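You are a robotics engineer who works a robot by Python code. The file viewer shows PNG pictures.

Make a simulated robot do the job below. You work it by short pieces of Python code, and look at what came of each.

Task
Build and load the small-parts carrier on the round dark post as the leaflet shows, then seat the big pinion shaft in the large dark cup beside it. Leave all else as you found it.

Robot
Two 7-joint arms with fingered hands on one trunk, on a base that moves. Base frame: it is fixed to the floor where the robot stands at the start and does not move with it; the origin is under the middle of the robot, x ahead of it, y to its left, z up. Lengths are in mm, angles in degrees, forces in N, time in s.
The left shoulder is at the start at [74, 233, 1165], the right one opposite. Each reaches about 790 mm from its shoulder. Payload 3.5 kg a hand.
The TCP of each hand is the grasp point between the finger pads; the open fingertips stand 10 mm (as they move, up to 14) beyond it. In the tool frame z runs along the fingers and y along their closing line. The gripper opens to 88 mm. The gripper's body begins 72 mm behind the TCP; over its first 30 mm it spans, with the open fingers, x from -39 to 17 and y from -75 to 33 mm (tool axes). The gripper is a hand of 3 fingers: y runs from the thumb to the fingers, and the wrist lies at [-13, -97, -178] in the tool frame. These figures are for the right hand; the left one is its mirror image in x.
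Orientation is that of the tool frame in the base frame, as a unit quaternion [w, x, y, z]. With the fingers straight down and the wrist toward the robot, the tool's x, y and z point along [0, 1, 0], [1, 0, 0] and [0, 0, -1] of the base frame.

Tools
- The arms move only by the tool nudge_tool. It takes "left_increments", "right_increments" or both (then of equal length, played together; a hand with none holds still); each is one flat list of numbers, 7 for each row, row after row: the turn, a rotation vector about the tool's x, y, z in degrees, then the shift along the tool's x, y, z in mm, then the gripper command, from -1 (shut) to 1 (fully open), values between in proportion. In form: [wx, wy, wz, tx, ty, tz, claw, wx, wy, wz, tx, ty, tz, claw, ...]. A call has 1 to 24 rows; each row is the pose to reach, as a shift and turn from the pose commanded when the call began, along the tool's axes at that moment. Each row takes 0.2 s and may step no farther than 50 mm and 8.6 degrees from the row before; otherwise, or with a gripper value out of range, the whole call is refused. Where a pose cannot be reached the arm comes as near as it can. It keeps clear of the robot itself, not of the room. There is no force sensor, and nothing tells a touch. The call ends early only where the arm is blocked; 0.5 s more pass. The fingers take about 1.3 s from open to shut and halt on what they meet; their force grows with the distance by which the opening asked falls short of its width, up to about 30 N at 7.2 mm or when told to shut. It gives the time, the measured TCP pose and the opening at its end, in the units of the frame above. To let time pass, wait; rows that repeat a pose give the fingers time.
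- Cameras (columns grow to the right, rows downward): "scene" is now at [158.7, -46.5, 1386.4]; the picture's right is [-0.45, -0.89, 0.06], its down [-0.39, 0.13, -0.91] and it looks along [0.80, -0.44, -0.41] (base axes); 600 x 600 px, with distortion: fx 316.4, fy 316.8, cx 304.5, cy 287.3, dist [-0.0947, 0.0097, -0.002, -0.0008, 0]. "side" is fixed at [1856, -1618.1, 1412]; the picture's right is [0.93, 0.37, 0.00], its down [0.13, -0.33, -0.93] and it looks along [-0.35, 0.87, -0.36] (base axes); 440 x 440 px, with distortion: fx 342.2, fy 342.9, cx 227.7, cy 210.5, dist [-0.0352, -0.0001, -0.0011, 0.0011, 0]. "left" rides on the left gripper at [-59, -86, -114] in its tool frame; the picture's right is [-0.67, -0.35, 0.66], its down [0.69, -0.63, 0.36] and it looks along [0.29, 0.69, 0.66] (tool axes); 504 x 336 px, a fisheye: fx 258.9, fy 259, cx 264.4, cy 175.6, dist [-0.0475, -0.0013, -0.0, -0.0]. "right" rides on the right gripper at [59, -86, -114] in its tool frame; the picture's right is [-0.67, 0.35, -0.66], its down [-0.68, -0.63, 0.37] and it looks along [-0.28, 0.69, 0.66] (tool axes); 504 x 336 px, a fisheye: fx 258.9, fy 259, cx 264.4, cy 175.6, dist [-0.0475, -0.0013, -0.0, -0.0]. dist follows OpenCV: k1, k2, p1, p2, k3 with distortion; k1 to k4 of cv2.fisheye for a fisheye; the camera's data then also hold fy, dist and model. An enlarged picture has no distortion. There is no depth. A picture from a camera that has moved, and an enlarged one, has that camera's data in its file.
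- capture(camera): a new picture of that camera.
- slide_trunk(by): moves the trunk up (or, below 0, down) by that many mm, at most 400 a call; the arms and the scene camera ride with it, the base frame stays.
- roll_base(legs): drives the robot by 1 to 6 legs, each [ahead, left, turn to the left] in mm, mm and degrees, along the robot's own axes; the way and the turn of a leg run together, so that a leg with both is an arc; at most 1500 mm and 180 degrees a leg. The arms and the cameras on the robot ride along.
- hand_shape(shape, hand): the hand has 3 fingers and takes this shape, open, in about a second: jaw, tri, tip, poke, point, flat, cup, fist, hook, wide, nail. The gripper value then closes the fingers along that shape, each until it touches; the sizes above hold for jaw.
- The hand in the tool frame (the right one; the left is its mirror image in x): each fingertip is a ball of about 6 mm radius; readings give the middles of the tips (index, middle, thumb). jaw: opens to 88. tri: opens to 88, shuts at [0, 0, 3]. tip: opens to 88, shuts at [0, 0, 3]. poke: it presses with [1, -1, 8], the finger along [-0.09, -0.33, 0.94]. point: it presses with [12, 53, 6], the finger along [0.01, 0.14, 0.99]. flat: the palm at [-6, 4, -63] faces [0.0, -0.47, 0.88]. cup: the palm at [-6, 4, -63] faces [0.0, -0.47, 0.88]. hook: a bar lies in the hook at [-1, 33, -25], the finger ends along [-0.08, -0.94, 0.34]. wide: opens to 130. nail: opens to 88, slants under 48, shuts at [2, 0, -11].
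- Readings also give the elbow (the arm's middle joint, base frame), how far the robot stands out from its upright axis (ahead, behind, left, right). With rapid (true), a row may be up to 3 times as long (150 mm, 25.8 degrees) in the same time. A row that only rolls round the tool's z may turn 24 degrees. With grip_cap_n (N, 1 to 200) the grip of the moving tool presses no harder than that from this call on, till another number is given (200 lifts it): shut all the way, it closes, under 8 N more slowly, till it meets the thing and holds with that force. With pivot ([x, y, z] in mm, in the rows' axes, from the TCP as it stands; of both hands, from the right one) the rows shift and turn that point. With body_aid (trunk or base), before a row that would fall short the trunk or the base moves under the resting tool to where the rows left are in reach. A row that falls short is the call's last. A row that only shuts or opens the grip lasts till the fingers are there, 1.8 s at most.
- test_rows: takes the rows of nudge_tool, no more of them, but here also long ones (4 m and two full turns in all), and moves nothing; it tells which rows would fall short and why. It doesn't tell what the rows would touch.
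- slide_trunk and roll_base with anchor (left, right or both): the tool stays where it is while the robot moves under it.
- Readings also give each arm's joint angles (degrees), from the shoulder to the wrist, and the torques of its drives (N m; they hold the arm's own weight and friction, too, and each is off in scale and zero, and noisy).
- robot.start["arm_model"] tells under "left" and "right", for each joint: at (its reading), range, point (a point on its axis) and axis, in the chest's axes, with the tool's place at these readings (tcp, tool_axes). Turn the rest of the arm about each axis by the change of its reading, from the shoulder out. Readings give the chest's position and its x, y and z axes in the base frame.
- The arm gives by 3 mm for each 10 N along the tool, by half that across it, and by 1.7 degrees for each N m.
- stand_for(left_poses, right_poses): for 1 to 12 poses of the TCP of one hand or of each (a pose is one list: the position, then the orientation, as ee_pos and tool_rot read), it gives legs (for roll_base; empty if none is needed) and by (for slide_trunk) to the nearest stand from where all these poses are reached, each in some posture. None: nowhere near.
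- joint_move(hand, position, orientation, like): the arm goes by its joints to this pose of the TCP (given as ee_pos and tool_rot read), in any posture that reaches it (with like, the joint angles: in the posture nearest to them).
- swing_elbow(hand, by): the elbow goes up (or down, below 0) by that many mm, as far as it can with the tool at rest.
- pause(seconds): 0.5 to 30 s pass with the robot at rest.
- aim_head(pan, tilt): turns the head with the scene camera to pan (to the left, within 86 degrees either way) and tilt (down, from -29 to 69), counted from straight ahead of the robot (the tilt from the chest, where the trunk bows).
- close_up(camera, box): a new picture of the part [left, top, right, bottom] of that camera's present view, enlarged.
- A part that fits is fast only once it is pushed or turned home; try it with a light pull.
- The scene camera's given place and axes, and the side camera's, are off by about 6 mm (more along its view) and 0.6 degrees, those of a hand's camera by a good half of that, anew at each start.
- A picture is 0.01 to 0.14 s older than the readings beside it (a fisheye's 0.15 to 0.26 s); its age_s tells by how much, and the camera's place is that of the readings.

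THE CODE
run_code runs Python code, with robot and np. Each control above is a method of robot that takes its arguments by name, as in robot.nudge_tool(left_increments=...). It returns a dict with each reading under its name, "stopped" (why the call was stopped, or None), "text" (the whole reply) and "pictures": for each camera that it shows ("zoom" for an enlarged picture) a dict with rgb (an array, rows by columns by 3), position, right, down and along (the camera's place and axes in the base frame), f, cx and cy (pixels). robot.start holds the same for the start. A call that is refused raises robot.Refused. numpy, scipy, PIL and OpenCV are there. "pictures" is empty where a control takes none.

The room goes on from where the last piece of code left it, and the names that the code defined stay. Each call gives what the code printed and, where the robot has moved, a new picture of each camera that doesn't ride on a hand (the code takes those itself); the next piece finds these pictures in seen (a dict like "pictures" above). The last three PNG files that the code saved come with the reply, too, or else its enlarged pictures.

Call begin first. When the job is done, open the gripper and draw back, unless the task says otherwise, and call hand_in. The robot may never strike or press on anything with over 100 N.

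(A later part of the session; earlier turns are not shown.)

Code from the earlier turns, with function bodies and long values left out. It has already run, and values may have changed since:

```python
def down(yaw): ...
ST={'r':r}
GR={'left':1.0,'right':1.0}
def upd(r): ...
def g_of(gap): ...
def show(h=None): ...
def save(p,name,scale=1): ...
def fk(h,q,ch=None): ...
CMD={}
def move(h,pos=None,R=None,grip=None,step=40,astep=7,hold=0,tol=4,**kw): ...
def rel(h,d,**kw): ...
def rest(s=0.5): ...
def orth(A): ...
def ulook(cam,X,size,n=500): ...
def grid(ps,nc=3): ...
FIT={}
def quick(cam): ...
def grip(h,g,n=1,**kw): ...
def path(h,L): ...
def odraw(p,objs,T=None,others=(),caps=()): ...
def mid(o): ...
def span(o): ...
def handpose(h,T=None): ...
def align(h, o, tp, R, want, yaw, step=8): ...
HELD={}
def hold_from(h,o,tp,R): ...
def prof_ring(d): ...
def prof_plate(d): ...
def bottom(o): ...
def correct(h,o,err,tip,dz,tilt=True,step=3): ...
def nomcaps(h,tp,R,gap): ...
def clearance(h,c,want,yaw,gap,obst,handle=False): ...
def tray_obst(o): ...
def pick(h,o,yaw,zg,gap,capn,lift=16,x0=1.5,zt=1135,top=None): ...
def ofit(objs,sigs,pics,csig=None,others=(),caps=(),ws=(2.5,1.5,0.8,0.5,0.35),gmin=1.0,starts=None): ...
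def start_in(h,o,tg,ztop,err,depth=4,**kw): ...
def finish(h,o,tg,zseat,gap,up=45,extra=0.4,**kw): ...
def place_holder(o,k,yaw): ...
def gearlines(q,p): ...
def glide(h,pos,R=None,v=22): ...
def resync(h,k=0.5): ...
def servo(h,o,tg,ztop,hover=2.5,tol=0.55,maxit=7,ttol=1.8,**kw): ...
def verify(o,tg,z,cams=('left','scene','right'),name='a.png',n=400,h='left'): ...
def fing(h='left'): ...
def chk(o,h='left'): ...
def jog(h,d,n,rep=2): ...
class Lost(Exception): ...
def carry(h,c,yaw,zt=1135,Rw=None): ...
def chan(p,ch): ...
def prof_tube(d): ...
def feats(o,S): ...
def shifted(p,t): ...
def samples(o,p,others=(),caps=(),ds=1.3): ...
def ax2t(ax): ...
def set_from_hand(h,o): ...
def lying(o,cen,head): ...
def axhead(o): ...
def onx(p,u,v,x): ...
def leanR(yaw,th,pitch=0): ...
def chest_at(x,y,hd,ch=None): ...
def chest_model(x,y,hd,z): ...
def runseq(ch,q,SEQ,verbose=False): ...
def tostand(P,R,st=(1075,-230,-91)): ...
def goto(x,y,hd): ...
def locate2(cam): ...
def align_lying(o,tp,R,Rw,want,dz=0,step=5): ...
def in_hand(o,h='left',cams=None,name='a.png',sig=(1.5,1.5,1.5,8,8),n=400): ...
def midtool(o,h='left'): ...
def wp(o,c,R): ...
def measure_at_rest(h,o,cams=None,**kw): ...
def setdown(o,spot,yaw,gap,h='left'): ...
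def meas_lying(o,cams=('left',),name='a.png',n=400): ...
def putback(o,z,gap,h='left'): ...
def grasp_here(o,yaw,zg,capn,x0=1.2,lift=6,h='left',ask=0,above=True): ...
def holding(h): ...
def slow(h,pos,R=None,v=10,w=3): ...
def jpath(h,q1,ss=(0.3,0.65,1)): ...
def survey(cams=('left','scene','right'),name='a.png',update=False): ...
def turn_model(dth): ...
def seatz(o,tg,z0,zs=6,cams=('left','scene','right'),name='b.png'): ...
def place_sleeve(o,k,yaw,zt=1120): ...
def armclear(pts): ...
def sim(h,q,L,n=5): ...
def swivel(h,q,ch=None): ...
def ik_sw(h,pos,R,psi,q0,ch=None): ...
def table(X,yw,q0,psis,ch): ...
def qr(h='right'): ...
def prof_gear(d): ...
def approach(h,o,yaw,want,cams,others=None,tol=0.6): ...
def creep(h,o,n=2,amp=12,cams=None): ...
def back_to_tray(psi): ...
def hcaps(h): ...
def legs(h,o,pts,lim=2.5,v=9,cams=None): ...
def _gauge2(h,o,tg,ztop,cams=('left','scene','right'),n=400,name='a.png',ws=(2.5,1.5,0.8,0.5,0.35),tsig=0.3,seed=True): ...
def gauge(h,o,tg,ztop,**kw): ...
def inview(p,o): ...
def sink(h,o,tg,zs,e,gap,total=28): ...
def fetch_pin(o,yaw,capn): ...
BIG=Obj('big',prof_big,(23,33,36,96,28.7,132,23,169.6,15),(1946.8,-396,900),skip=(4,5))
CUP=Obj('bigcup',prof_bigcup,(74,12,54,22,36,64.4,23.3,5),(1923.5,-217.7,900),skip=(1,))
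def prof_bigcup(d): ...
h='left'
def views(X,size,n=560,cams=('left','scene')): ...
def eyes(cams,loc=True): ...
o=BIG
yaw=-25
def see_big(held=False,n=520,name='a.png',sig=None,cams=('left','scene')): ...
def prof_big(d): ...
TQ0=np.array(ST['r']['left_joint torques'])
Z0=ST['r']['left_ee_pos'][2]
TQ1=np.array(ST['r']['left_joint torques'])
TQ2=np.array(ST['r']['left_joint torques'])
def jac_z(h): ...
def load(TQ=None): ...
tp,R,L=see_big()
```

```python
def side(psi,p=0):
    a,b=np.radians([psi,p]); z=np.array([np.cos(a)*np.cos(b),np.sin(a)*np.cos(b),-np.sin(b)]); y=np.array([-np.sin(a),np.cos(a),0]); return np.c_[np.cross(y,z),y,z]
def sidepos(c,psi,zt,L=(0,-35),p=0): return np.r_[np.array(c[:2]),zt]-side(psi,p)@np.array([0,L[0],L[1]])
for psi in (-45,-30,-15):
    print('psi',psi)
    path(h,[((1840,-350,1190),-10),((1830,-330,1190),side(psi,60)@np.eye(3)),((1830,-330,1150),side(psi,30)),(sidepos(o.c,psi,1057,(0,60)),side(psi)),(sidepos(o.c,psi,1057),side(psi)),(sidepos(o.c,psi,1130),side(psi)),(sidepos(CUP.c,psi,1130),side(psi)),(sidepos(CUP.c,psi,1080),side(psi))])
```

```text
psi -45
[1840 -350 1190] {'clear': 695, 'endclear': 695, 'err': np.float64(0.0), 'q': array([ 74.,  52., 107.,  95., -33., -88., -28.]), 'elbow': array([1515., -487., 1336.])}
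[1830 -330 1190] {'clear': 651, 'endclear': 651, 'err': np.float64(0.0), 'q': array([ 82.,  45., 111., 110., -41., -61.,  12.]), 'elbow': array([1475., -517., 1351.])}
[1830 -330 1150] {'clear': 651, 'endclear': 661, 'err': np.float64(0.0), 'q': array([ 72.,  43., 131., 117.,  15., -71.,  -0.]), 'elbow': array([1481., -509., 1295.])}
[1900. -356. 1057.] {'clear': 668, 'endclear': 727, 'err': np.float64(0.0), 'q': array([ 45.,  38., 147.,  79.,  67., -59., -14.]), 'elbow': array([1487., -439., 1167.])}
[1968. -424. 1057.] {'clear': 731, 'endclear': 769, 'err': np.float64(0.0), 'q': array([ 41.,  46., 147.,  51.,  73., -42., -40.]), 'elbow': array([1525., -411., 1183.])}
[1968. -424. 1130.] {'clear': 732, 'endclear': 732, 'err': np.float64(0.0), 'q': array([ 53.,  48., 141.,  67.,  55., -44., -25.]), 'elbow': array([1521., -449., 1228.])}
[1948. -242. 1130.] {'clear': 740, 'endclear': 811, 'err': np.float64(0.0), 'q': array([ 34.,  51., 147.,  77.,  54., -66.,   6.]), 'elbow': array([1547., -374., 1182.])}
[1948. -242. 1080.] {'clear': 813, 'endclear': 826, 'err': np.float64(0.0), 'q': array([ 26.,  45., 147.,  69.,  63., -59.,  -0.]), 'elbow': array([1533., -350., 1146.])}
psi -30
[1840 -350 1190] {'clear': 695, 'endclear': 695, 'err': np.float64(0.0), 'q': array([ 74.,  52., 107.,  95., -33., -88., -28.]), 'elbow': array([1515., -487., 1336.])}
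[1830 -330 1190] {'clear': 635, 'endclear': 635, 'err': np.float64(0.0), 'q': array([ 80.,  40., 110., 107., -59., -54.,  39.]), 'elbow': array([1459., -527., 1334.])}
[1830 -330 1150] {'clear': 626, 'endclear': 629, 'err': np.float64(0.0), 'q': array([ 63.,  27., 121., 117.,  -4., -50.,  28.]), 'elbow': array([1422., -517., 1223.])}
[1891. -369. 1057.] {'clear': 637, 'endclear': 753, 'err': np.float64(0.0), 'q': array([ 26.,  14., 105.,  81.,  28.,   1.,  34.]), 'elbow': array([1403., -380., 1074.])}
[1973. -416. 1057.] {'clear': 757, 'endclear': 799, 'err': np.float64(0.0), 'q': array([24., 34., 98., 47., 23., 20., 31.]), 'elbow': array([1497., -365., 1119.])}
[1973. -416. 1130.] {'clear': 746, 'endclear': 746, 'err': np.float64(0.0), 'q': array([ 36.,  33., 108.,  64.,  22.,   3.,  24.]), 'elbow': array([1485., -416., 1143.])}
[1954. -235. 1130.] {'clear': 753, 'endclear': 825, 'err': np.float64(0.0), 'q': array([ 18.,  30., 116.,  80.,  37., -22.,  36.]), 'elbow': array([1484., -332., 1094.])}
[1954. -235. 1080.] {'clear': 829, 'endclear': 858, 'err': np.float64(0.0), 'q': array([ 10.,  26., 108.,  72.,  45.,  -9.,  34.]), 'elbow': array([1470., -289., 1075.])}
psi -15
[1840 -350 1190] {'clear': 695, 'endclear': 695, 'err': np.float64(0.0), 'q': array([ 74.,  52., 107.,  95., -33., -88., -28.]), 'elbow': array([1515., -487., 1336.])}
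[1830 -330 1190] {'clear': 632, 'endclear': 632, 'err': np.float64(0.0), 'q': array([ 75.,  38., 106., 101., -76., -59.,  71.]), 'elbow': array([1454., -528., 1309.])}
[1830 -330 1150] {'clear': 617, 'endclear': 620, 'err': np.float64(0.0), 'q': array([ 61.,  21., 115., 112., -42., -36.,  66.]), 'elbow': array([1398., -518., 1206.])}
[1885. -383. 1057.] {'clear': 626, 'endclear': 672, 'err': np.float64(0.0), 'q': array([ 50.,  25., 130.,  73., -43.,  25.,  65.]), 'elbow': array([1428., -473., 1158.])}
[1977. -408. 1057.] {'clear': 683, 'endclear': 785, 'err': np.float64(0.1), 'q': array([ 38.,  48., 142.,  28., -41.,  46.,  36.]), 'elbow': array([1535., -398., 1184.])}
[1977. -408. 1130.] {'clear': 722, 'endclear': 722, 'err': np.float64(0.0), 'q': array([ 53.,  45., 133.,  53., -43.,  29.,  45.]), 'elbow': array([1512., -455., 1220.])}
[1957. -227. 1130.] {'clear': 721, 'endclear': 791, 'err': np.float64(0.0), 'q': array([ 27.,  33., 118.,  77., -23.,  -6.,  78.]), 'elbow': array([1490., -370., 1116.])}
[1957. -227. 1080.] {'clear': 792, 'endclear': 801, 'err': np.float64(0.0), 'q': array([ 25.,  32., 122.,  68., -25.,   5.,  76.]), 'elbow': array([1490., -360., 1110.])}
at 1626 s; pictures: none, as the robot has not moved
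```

```python
psi=-48; resync(h,1.0)
move(h,[1900,-370,1170],down(-20),step=20,tol=9); move(h,[1830,-330,1190],side(psi,60),step=20,astep=5,tol=9); move(h,[1830,-320,1150],side(psi,30),step=20,astep=5,tol=9)
move(h,[1840,-300,1110],side(psi,0),step=20,astep=5,tol=9); rest(); show()
for shp in ('jaw','cup','hook','flat'):
    r=upd(robot.hand_shape(shape=shp,hand='left')); GR[h]=1.0; print(shp,r['left_finger_gap'],r['left_fingertips'])
    for g in (0.5,0,-0.5,-0.9):
        r=grip(h,g,2); print('   ',g,r['left_finger_gap'],r['left_fingertips'])
        if g in(0,): 
            quick('left'); quick('side'); quick('scene'); tp=np.array(r['left_ee_pos'])-side(psi)[:,2]*35
            IM=globals().setdefault('IMS',{}); IM[shp]=[ulook(c,tp,200,380) for c in('left','scene','side')]
    grip(h,1,2)
upd(robot.hand_shape(shape='jaw',hand='left')); GR[h]=1.0
save(grid([IMS[s][i] for i in range(3) for s in ('jaw','cup','hook','flat')],4),'a.png')
```

```text
left [1836.9 -300.6 1110.7] yaw 41.8 z [0.667, -0.745, -0.001] gap 69.0 elbow [1476.3, -451.2, 1170.9] q [47.1, 36.0, 147.0, 103.1, 64.1, -81.6, 11.9]
right [ 820.6 -771.7 1379.3] yaw -55.7 z [0.004, -0.005, -1.0] gap 23.4 elbow [646.1, -482.5, 1405.0] q [84.7, 61.8, -42.1, 76.7, 123.4, -102.6, 31.5]
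base [1074.3, -229.0, -91.8] out [600.0, 262.0, 804.0, 496.0] chest [1076.6, -202.5, 1331.4] t 1634.2
jaw 85.5 [[-5.3, 50.4, 2.0], [9.0, 50.5, 2.5], [-0.8, -51.0, 1.4]]
    0.5 65.0 [[-5.0, 38.9, 3.6], [8.8, 38.7, 3.0], [0.2, -39.3, 3.0]]
    0 43.0 [[-5.2, 26.2, 3.0], [9.0, 28.2, 2.9], [0.1, -28.4, 1.5]]
    -0.5 22.3 [[-4.6, 16.9, 3.8], [9.6, 17.4, 3.6], [0.6, -18.9, 2.2]]
    -0.9 5.5 [[-4.6, 7.6, 3.3], [9.8, 7.8, 3.5], [-0.3, -7.5, 1.7]]
cup 55.3 [[-16.1, 82.7, -21.7], [7.6, 90.1, -17.6], [-47.6, 31.0, -28.0]]
    0.5 46.1 [[-14.9, 76.6, -17.2], [8.3, 85.4, -13.0], [-44.8, 33.8, -29.4]]
    0 28.7 [[-13.4, 71.3, -11.3], [8.3, 77.5, -7.0], [-44.8, 33.8, -29.4]]
    -0.5 14.6 [[-13.1, 60.1, -4.9], [7.8, 66.7, 0.7], [-44.8, 33.8, -29.4]]
    -0.9 3.2 [[-10.5, 48.5, 0.5], [8.9, 55.3, 4.7], [-44.8, 33.8, -29.4]]
hook 40.0 [[-7.5, 29.7, -12.9], [9.0, 34.4, -7.4], [-39.4, 41.9, -34.7]]
    0.5 30.0 [[-5.6, 15.9, -20.4], [9.1, 18.9, -14.3], [-41.3, 41.7, -35.0]]
    0 19.6 [[-5.8, 9.3, -27.6], [9.3, 10.2, -23.7], [-41.3, 41.7, -35.0]]
    -0.5 9.6 [[-6.1, 5.1, -37.2], [7.2, 5.3, -34.1], [-41.3, 41.7, -35.0]]
    -0.9 2.4 [[-6.1, 1.6, -43.8], [7.7, 1.5, -42.1], [-41.3, 41.7, -35.0]]
flat 80.5 [[-9.0, 78.2, -18.1], [8.9, 85.6, -13.2], [-35.0, 47.2, -39.2]]
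    0.5 0.1 [[-8.5, 81.8, -20.6], [9.0, 90.0, -15.7], [-33.9, 48.5, -39.9]]
    0 0.1 [[-8.5, 81.8, -20.6], [9.0, 90.0, -15.7], [-33.9, 48.5, -39.9]]
    -0.5 0.1 [[-8.5, 81.8, -20.6], [9.0, 90.0, -15.7], [-33.9, 48.5, -39.9]]
    -0.9 0.1 [[-8.5, 81.8, -20.6], [9.0, 90.0, -15.7], [-33.9, 48.5, -39.9]]
at 1690 s; pictures: scene, side, a.png
```

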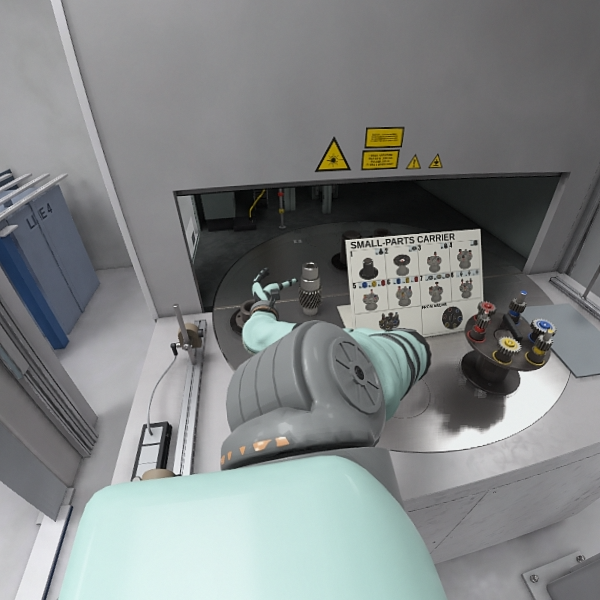

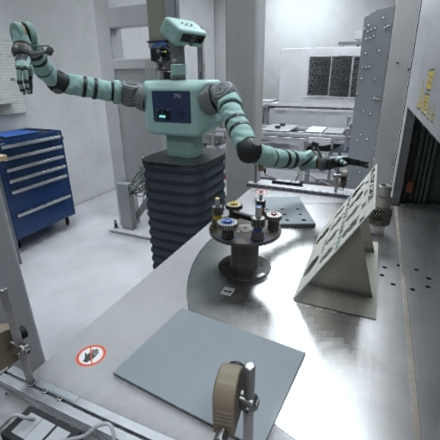

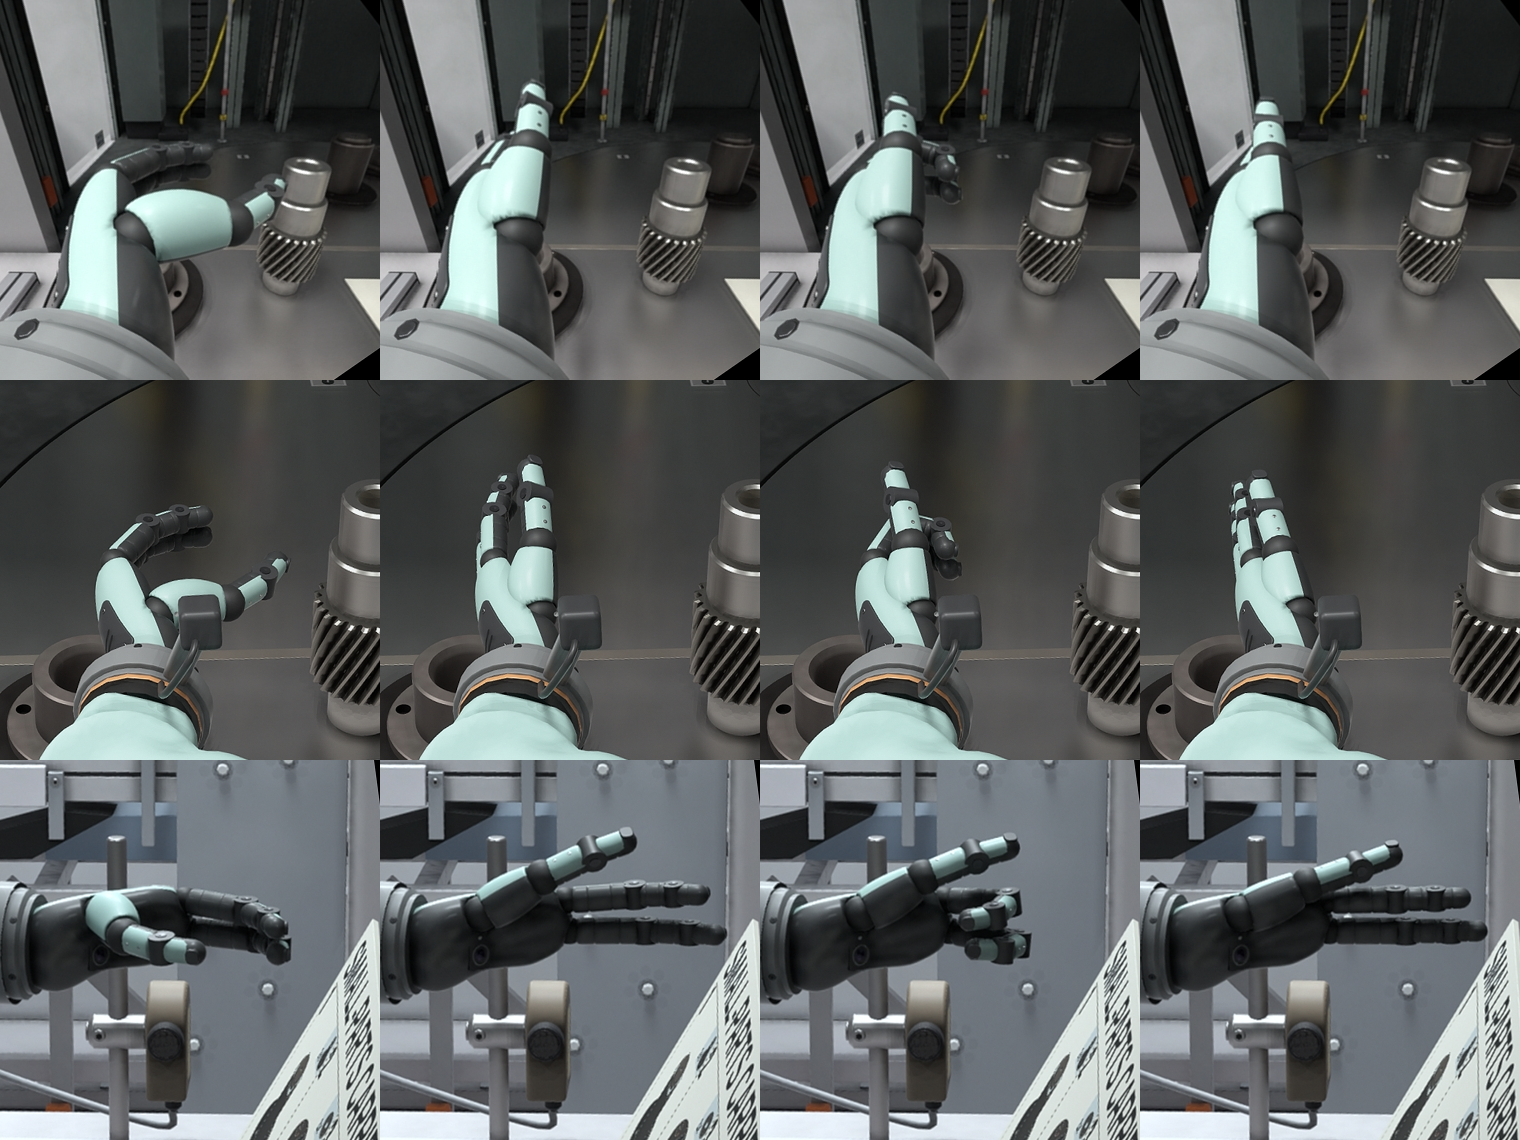

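```python
def see_big(held=False,n=520,name='a.png',sig=None,cams=('left','scene'),zg=155):
    eyes(cams)
    if held: set_from_hand(h,o)
    else: o.c[2]=900; o.t=np.zeros(2)
    ax=o.R()[:,2]; ps=[ulook(c,o.c+ax*138,125,n) for c in cams]+[ulook(c,o.c+ax*40,125,n) for c in cams]; cp=hcaps(h)
    T=ofit([o],[sig or ([1.5,1.5,2,2,2] if held else [2,2,0.3,0,0])],ps,{'left':0.4,'scene':0.8,'side':2},caps=cp,ws=(3,2,1.2,0.7,0.4))
    tp,R=handpose(h,T); hold_from(h,o,tp,R); L=R.T@(o.c+o.R()[:,2]*zg-tp)
    print('big',np.round(o.c,1),'tilt',np.round(o.t,1),'grip point in tool',np.round(L,1),'axis',np.round(HELD[h][1],3),FIT['st'],{k:np.round(v,1) for k,v in T.items()},'gap',ST['r'][h+'_finger_gap'])
    if name: save(grid([odraw(p,[o],T,(),cp) for p in ps],len(cams)),name)
    return tp,R,L
def align2(tp,R,Rw,want,zg=155,step=6):
    p0,R0=CMD[h]; return move(h,p0+(o.c+[0,0,zg]-Rw@np.array(want,float))-tp,orth(Rw@R.T@R0),step=step,tol=9)
RS=side(psi,0); move(h,sidepos(o.c,psi,1057,(0,70)),RS,grip=1,step=12,tol=9); rest(); tp,R,L=see_big()
align2(tp,R,RS,[-1,0,0]); rest(); tp,R,L=see_big()
align2(tp,R,RS,[-1,0,-25],step=4); rest(); tp,R,L=see_big(); show(); print(load())
```

```text
big [1942.7 -399.6  900.2] tilt [0. 0.] grip point in tool [ 2.8  0.3 71.2] axis [-1.  0.  0.] {'big/left': [278, 331], 'big/scene': [363, 396]} {'left': array([ 0.1,  0.1, -0.4]), 'scene': array([-0.3, -0.3,  1.3])} gap 82.0
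big [1941.2 -398.5  900.3] tilt [0. 0.] grip point in tool [-0.9  0.8 -1.5] axis [-1.    -0.001  0.   ] {'big/left': [165, 228], 'big/scene': [207, 251]} {'left': array([ 0.2, -0.2, -0.4]), 'scene': array([-0.7,  0.6,  0.8])} gap 82.0
big [1942.6 -399.6  900.3] tilt [0. 0.] grip point in tool [ -2.   -0.5 -24. ] axis [-1.    -0.001 -0.002] {'big/left': [152, 201], 'big/scene': [184, 211]} {'left': array([-0. ,  0.1, -0.5]), 'scene': array([ 0.1, -0.4,  1.2])} gap 82.0
left [1957.9 -416.1 1052.4] yaw 42.4 z [0.674, -0.739, -0.003] gap 82.0 elbow [1495.5, -390.5, 1127.7] q [30.6, 35.1, 123.4, 56.1, 81.2, -30.9, -23.9]
right [ 820.9 -772.  1379.2] yaw -55.6 z [0.004, -0.005, -1.0] gap 23.4 elbow [646.1, -482.5, 1405.0] q [84.8, 61.8, -42.1, 76.6, 123.5, -102.7, 31.5]
base [1074.3, -229.0, -91.8] out [600.0, 262.0, 934.0, 496.0] chest [1076.0, -203.5, 1330.2] t 1698.4
[-15.1   4.    4.4]
at 1698 s; pictures: scene, side, a.png
```

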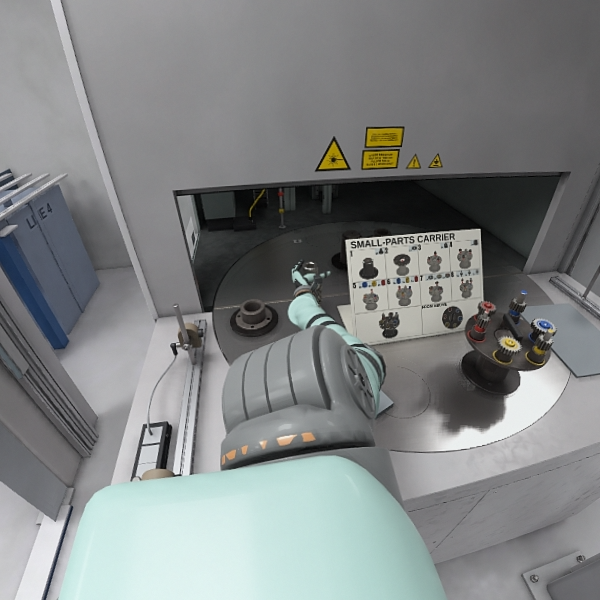

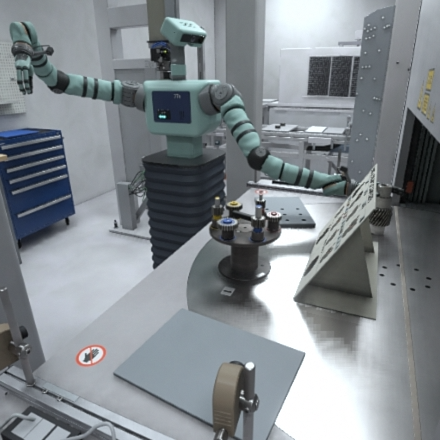

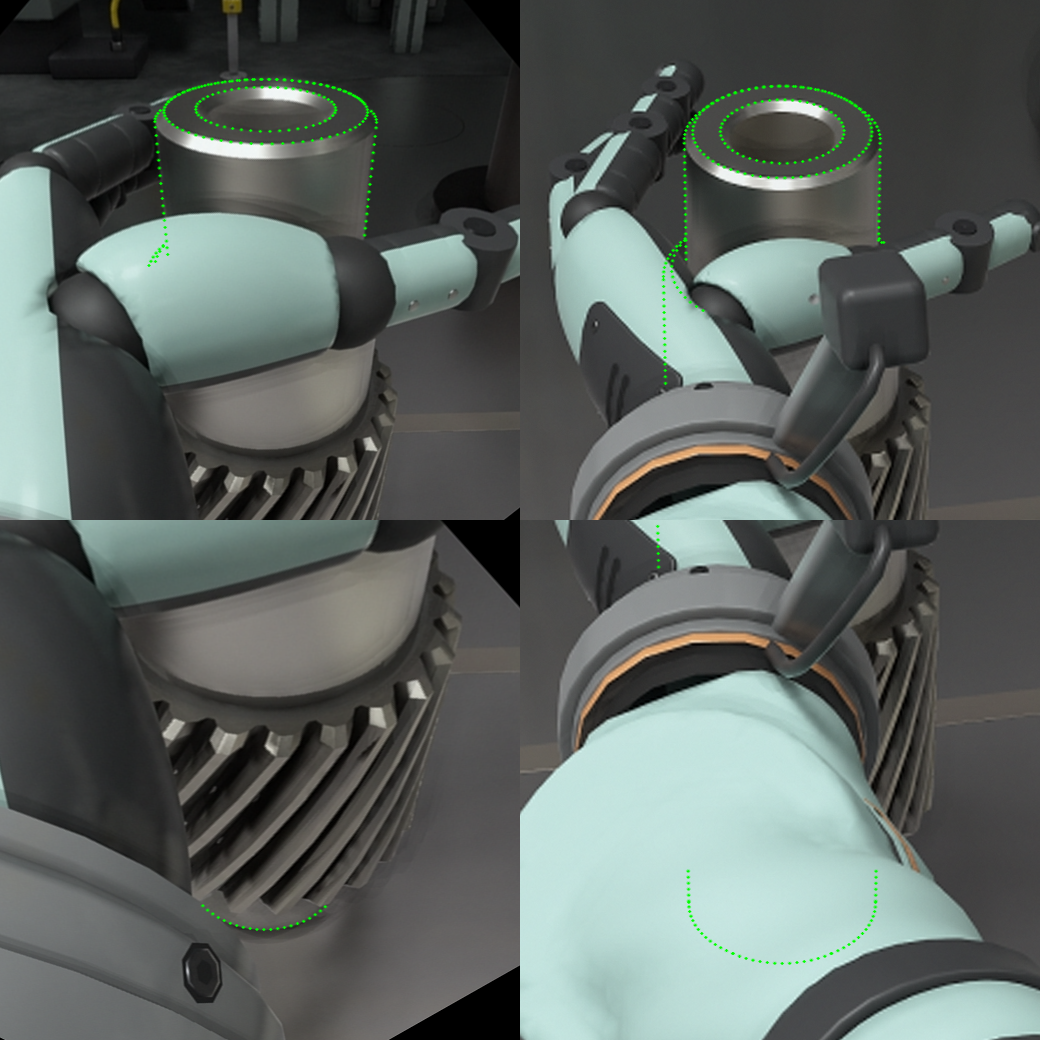

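```python
align2(tp,R,RS,[1.5,0,-29],step=3); rest(); tp,R,L=see_big(); TQ0=np.array(ST['r']['left_joint torques'])
for gp in (55,42,32):
    grip(h,g_of(gp),2,grip_cap_n=6); fing(h); rest(); tp,R,L=see_big(True); print(load())
```

```text
big [1942.  -399.5  900.4] tilt [0. 0.] grip point in tool [  1.9  -0.  -29.3] axis [-1.    -0.001 -0.002] {'big/left': [155, 181], 'big/scene': [163, 192]} {'left': array([ 0. ,  0.1, -0.5]), 'scene': array([-0.1, -0.3,  1. ])} gap 82.0
   gap 53.3 [[-4.5, 34.2, 3.4], [9.4, 34.5, 3.4], [-0.9, -31.0, 2.3]]
big [1942.3 -399.6  900.7] tilt [ 0.  -0.1] grip point in tool [  1.8   0.  -29.3] axis [-1.    -0.003 -0.003] {'big/left': [152, 184], 'big/scene': [162, 190]} {'left': array([-0. ,  0.1, -0.3]), 'scene': array([-0.1, -0.4,  1.3])} gap 54.6
[ 2.3  0.3 -0.2]
   gap 40.9 [[-4.2, 26.9, 4.3], [9.1, 25.3, 3.7], [-0.2, -26.0, 1.2]]
big [1942.  -399.4  900.8] tilt [ 0.1 -0.1] grip point in tool [  1.7  -0.1 -29.4] axis [-1.    -0.003 -0.002] {'big/left': [154, 184], 'big/scene': [165, 196]} {'left': array([ 0.1,  0.1, -0.3]), 'scene': array([-0.2, -0.4,  1.4])} gap 41.9
[ 2.   0.5 -0.5]
   gap 33.0 [[-4.7, 21.9, 3.5], [9.7, 21.7, 2.9], [-0.1, -22.1, 3.3]]
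big [1941.9 -399.6  900.8] tilt [ 0. -0.] grip point in tool [  1.8  -0.1 -29.4] axis [-1.    -0.001 -0.002] {'big/left': [153, 174], 'big/scene': [170, 201]} {'left': array([ 0. ,  0.1, -0.3]), 'scene': array([-0.1, -0.4,  1.3])} gap 31.8
[ 2.6 -0.3 -0.4]
at 1705 s; pictures: scene, side, a.png
```

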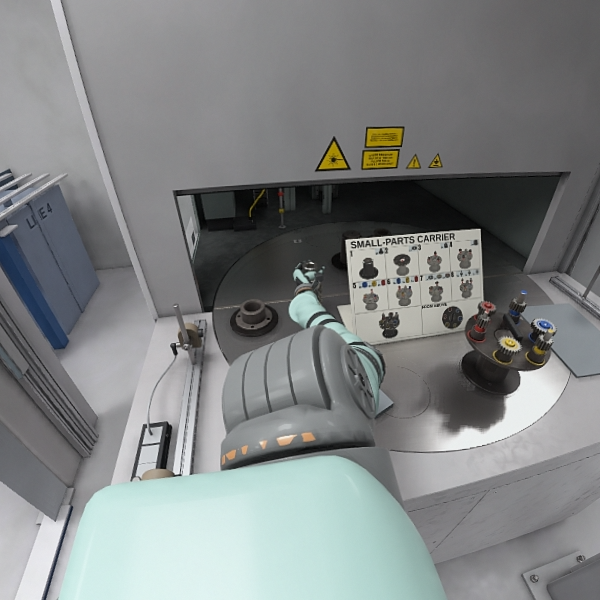

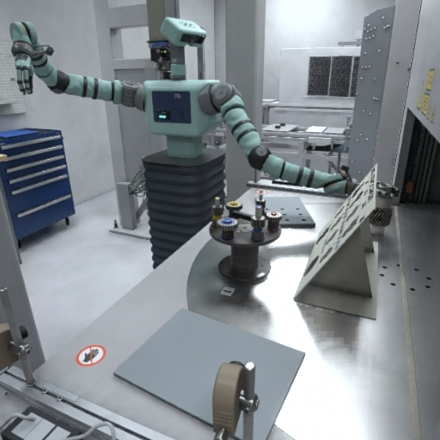

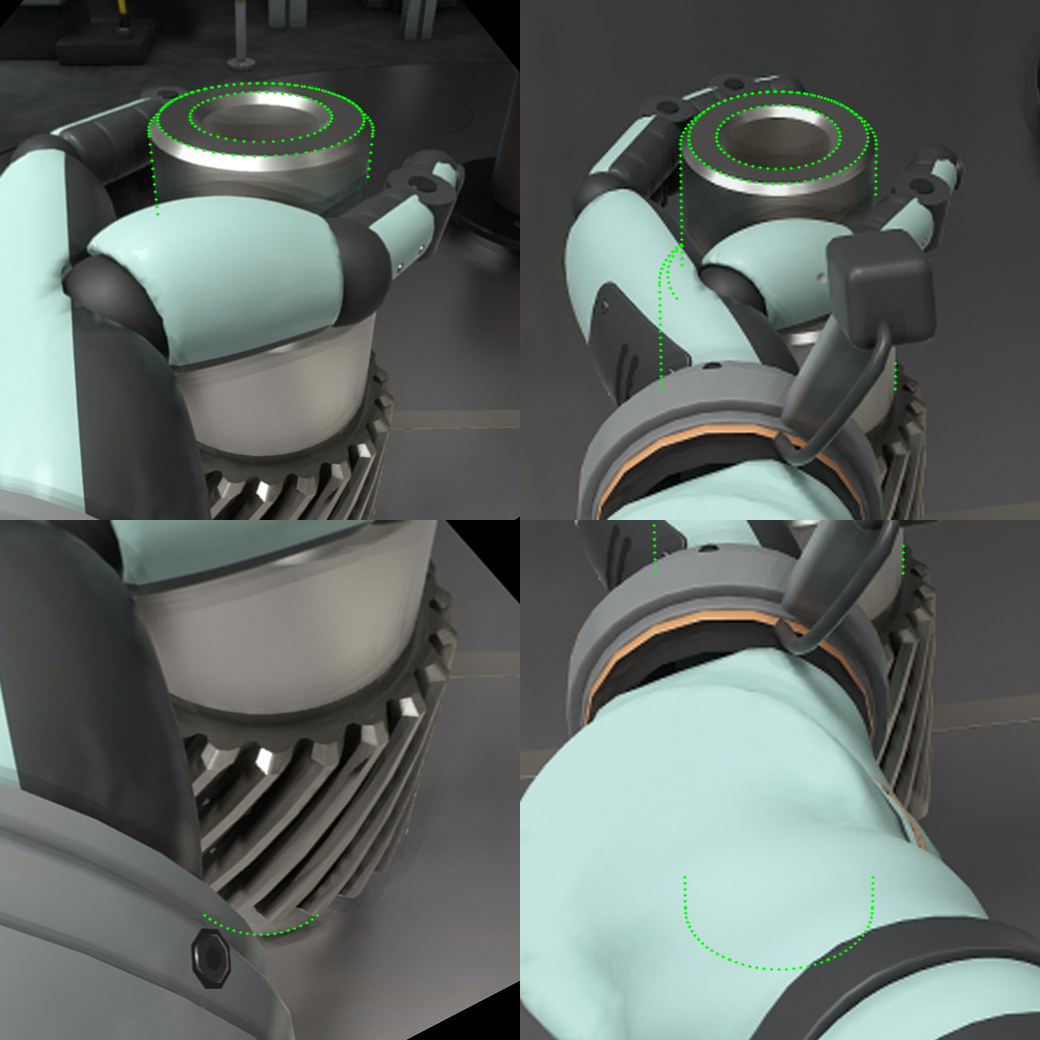

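```python
grip(h,-1,3,grip_cap_n=8); fing(h); rest(); tp,R,L=see_big(True,name='b.png'); print(load())
grip(h,-1,4,grip_cap_n=200); fing(h); rest(1); tp,R,L=see_big(True); print(load()); show()
```

```text
gap 17.0 [[-4.9, 17.2, 3.9], [9.4, 6.3, 3.3], [-0.2, -21.0, 2.9]]
big [1943.2 -399.7  899.4] tilt [-0.  -0.2] grip point in tool [  1.7   0.5 -29.8] axis [-1.    -0.002 -0.006] {'big/left': [150, 175], 'big/scene': [165, 215]} {'left': array([ 0. ,  0.1, -0.1]), 'scene': array([-0.3, -0.4,  0.5])} gap 17.7
[ 3.3  0.8 -0.7]
   gap 16.2 [[-5.0, 8.1, -0.1], [11.4, 2.3, 1.4], [-0.3, -13.5, 0.0]]
big [1942.9 -398.9  900.1] tilt [ 0.1 -0.2] grip point in tool [  2.    0.5 -31.7] axis [-1.    -0.001 -0.   ] {'big/left': [174, 200], 'big/scene': [160, 209]} {'left': array([ 0.1, -0. , -0.2]), 'scene': array([-0. , -0.1,  1. ])} gap 16.3
[ 2.2  3.9 -2.5]
left [1962.7 -423.5 1057.4] yaw 42.0 z [0.669, -0.743, 0.002] gap 16.3 elbow [1495.7, -387.6, 1131.7] q [30.8, 35.9, 122.9, 55.1, 80.9, -30.4, -24.1]
right [ 821.4 -773.6 1380.3] yaw -55.6 z [0.004, -0.005, -1.0] gap 23.4 elbow [643.7, -477.3, 1404.4] q [84.8, 61.9, -42.1, 76.8, 123.5, -102.7, 31.6]
base [1074.3, -229.0, -91.8] out [601.0, 262.0, 908.0, 496.0] chest [1078.0, -203.8, 1330.4] t 1708.6
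at 1709 s; pictures: scene, side, b.png, a.png
```

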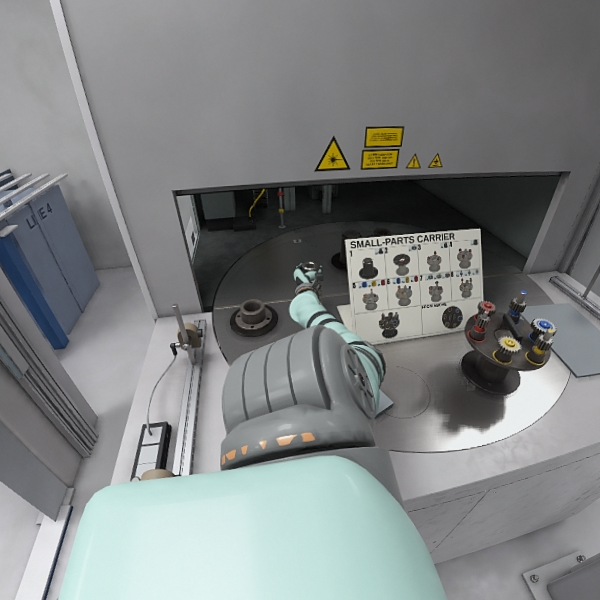

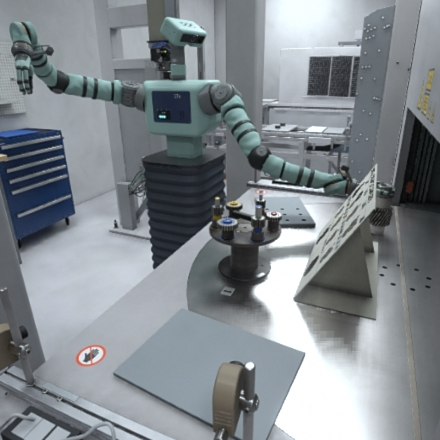

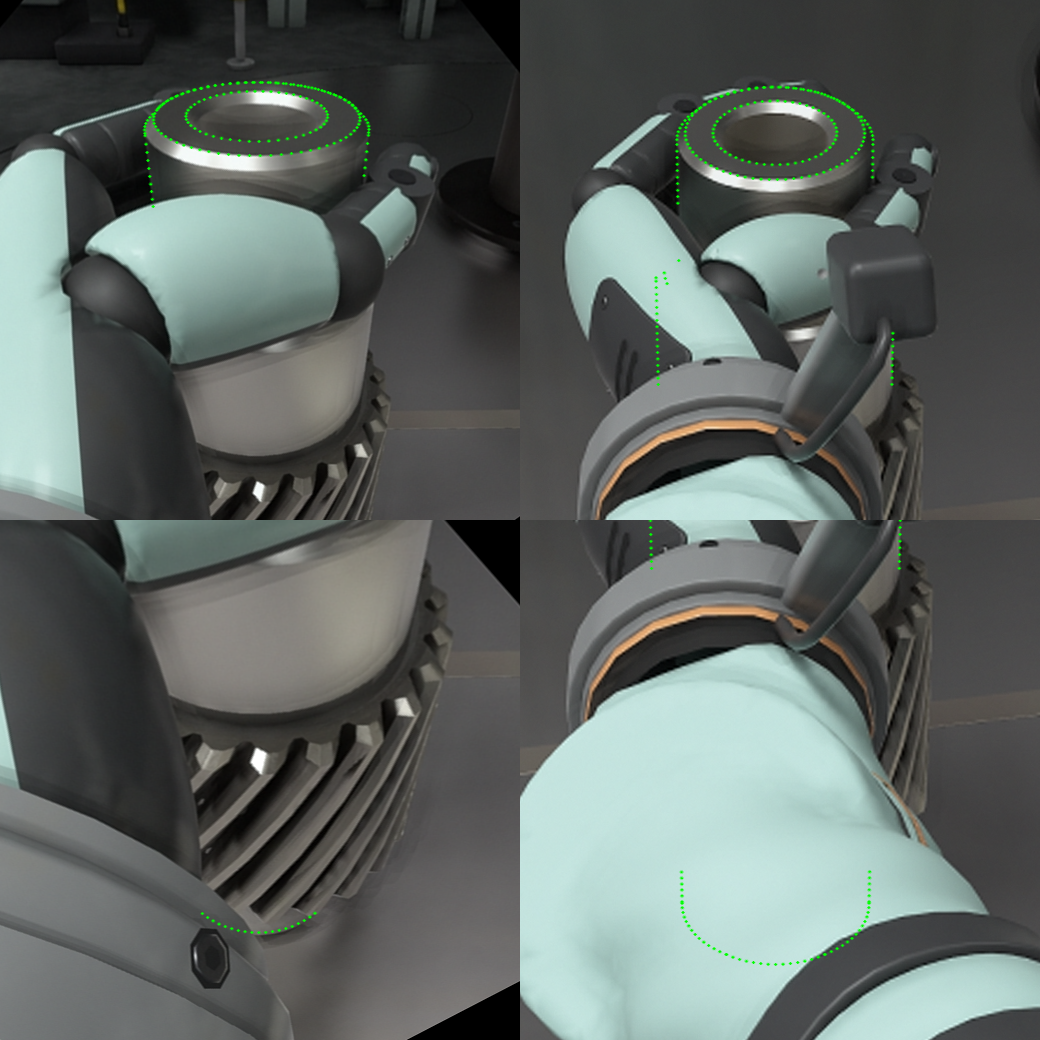

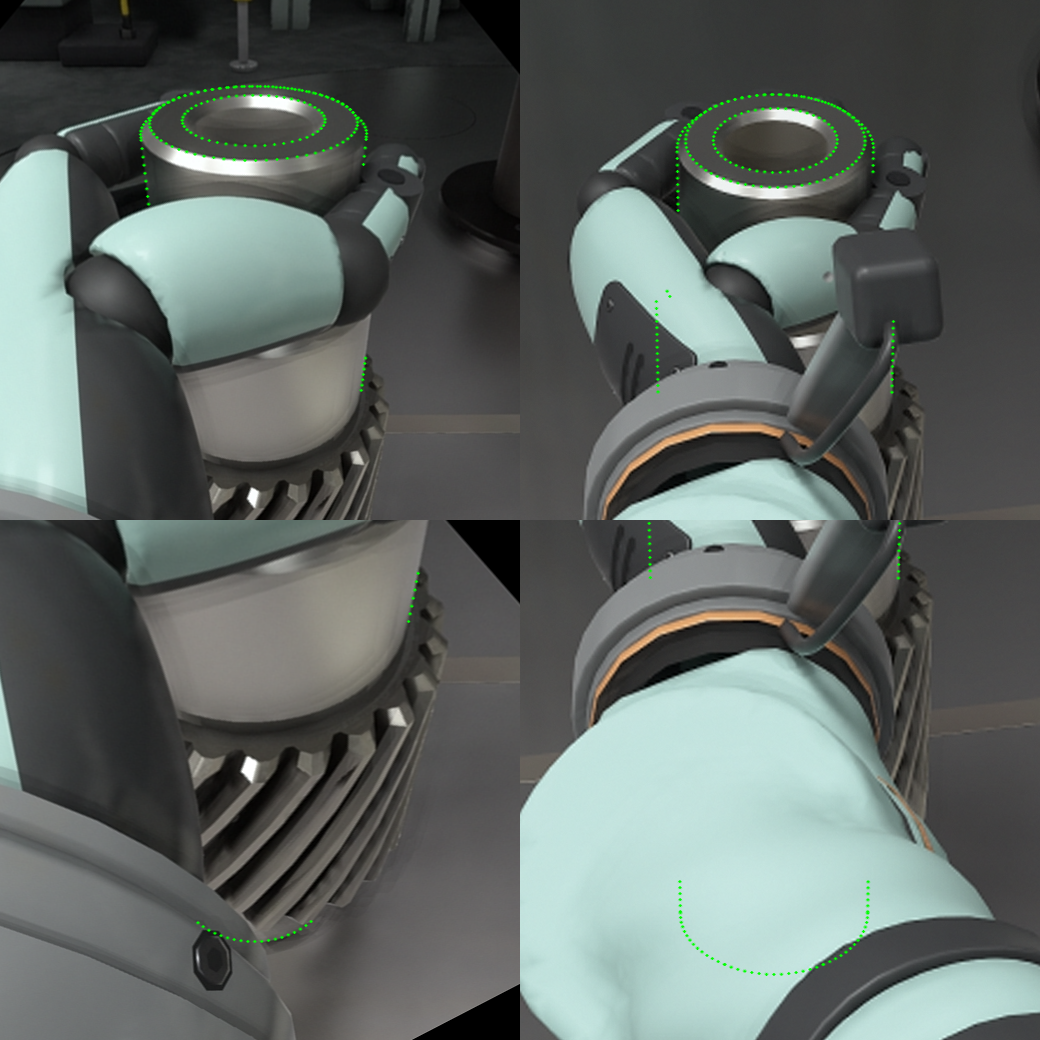

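```python
def lift_test(n=6,step=4,maxslip=5):
    tp,R,L0=see_big(True,name=None)
    for i in range(n):
        rel(h,[0,0,step],step=1.5,tol=40); rest(1); tp,R,L=see_big(True); print('   load',load(),'tcp',ST['r']['left_ee_pos'],'cmd',np.round(CMD[h][0],1),'slip',np.round(L-L0,1),ST['r']['left_fingertips'])
        if o.c[2]>903 or np.linalg.norm(L-L0)>maxslip: break
lift_test()
```

```text
big [1942.8 -399.   900.1] tilt [ 0.  -0.2] grip point in tool [  2.    0.6 -31.6] axis [-1.    -0.    -0.001] {'big/left': [176, 200], 'big/scene': [162, 206]} {'left': array([-0. ,  0. , -0.2]), 'scene': array([ 0.2, -0.1,  0.9])} gap 16.3
big [1942.  -399.4  899.8] tilt [-0.1 -0.3] grip point in tool [  1.8   0.5 -32.4] axis [-1.    -0.018  0.001] {'big/left': [163, 188], 'big/scene': [157, 202]} {'left': array([ 0.1,  0. , -0.1]), 'scene': array([-0.7, -0.5,  0.5])} gap 16.7
   load [2.3 4.1 6.5] tcp [1961.7, -422.2, 1056.8] cmd [1962.9 -420.7 1060.6] slip [-0.2 -0.1 -0.7] [[-5.9, 7.8, -0.2], [5.5, 1.2, 0.3], [1.2, -13.2, 0.0]]
big [1943.5 -398.   901.7] tilt [-0.7 -1.1] grip point in tool [  4.8  -0.  -34.1] axis [-1.    -0.016 -0.005] {'big/left': [141, 157], 'big/scene': [48, 98]} {'left': array([0.2, 0. , 0.5]), 'scene': array([-0.8,  0.1, -1.8])} gap 15.6
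   load [ 6.1  1.  18.3] tcp [1962.7, -421.0, 1062.0] cmd [1962.9 -420.7 1064.6] slip [ 2.7 -0.7 -2.5] [[-8.7, 5.4, -1.2], [10.3, 0.1, 0.0], [3.2, -12.8, -0.8]]
big [1949.1 -393.   904.5] tilt [-0.1 -1.6] grip point in tool [  8.    3.1 -32.7] axis [-1.    -0.012 -0.006] {'big/left': [80, 133], 'big/scene': [54, 128]} {'left': array([-0.2,  0. , -0.3]), 'scene': array([ 0.8, -0.1,  1.2])} gap 15.8
   load [ 6.3 -1.8 10.9] tcp [1963.2, -420.0, 1066.3] cmd [1962.9 -420.7 1068.6] slip [ 5.9  2.5 -1.1] [[-2.3, 5.9, -1.4], [10.3, -0.9, -0.3], [6.0, -10.7, -1.4]]
at 1715 s; pictures: scene, side, a.png
```

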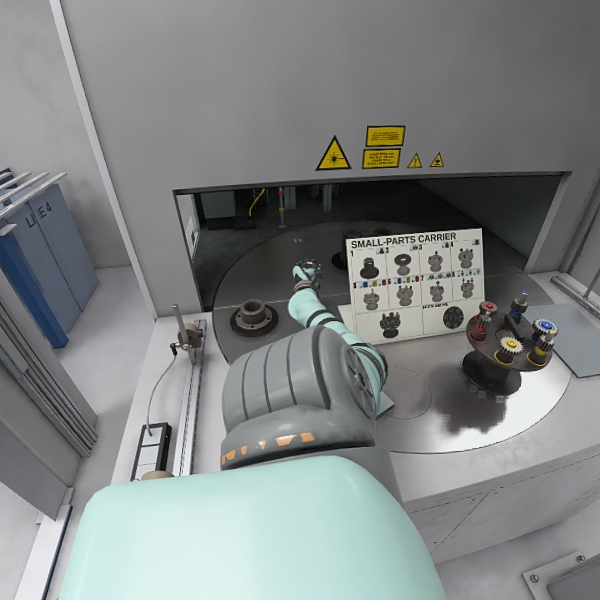

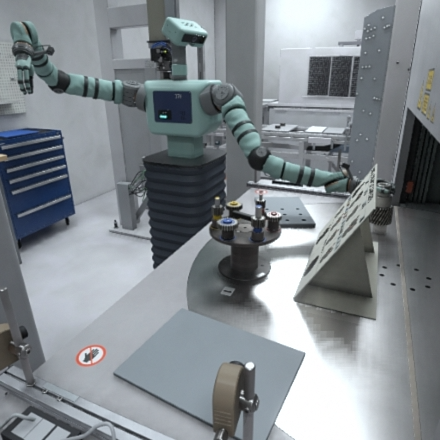

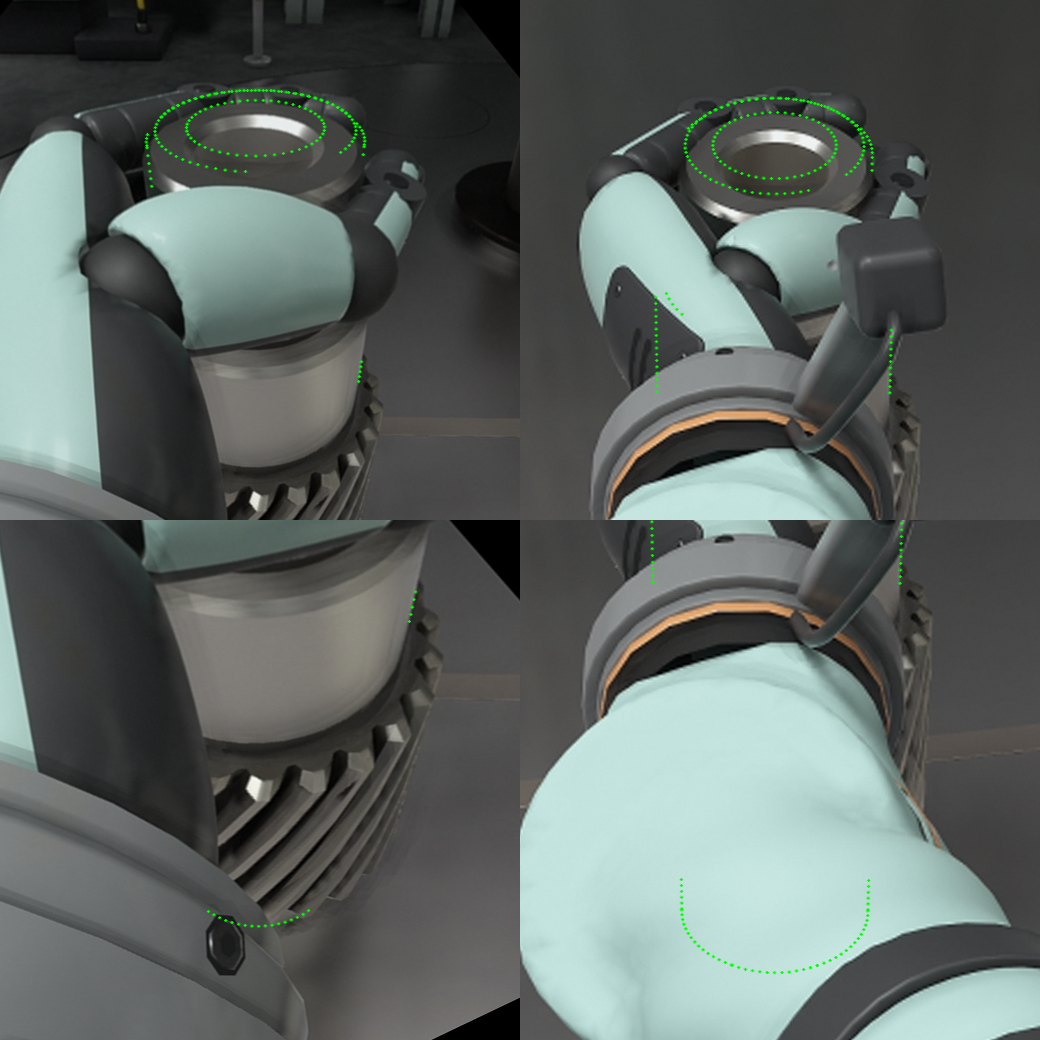

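```python
rel(h,[0,0,-2],step=1.5,tol=40); grip(h,g_of(45),2); rest(); print(load()); grip(h,1,2); rest(1); o.c=np.array([1942.8,-399,900.]); tp,R,L=see_big(name='b.png')
move(h,CMD[h][0]-RS[:,2]*90,step=10,tol=9); rest(); tp,R,L=see_big(); show()
```

```text
[-5.1 -1.4 -1. ]
big [1945.  -395.3  900. ] tilt [0. 0.] grip point in tool [ 12.7   4.4 -29.7] axis [-1.     0.001 -0.002] {'big/left': [34, 75], 'big/scene': [34, 83]} {'left': array([-0.2, -0.1, -0.3]), 'scene': array([0.7, 0.3, 1.2])} gap 80.7
big [1947.4 -393.   899.4] tilt [0. 0.] grip point in tool [13.7  7.2 60.2] axis [-1.     0.    -0.003] {'big/left': [80, 163], 'big/scene': [341, 376]} {'left': array([0.4, 0.7, 0.4]), 'scene': array([-1.6, -2.9,  0.5])} gap 82.9
left [1900.9 -353.8 1066.7] yaw 41.8 z [0.667, -0.745, -0.002] gap 82.9 elbow [1447.9, -393.7, 1098.1] q [30.2, 24.3, 124.7, 80.9, 68.3, -43.3, 4.8]
right [ 822.  -771.6 1380. ] yaw -55.8 z [0.007, -0.004, -1.0] gap 23.4 elbow [646.7, -478.5, 1406.6] q [84.8, 61.7, -42.1, 76.6, 123.5, -102.6, 31.5]
base [1074.3, -229.0, -91.8] out [600.0, 262.0, 875.0, 496.0] chest [1075.5, -203.2, 1330.4] t 1727.9
at 1728 s; pictures: scene, side, b.png, a.png
```

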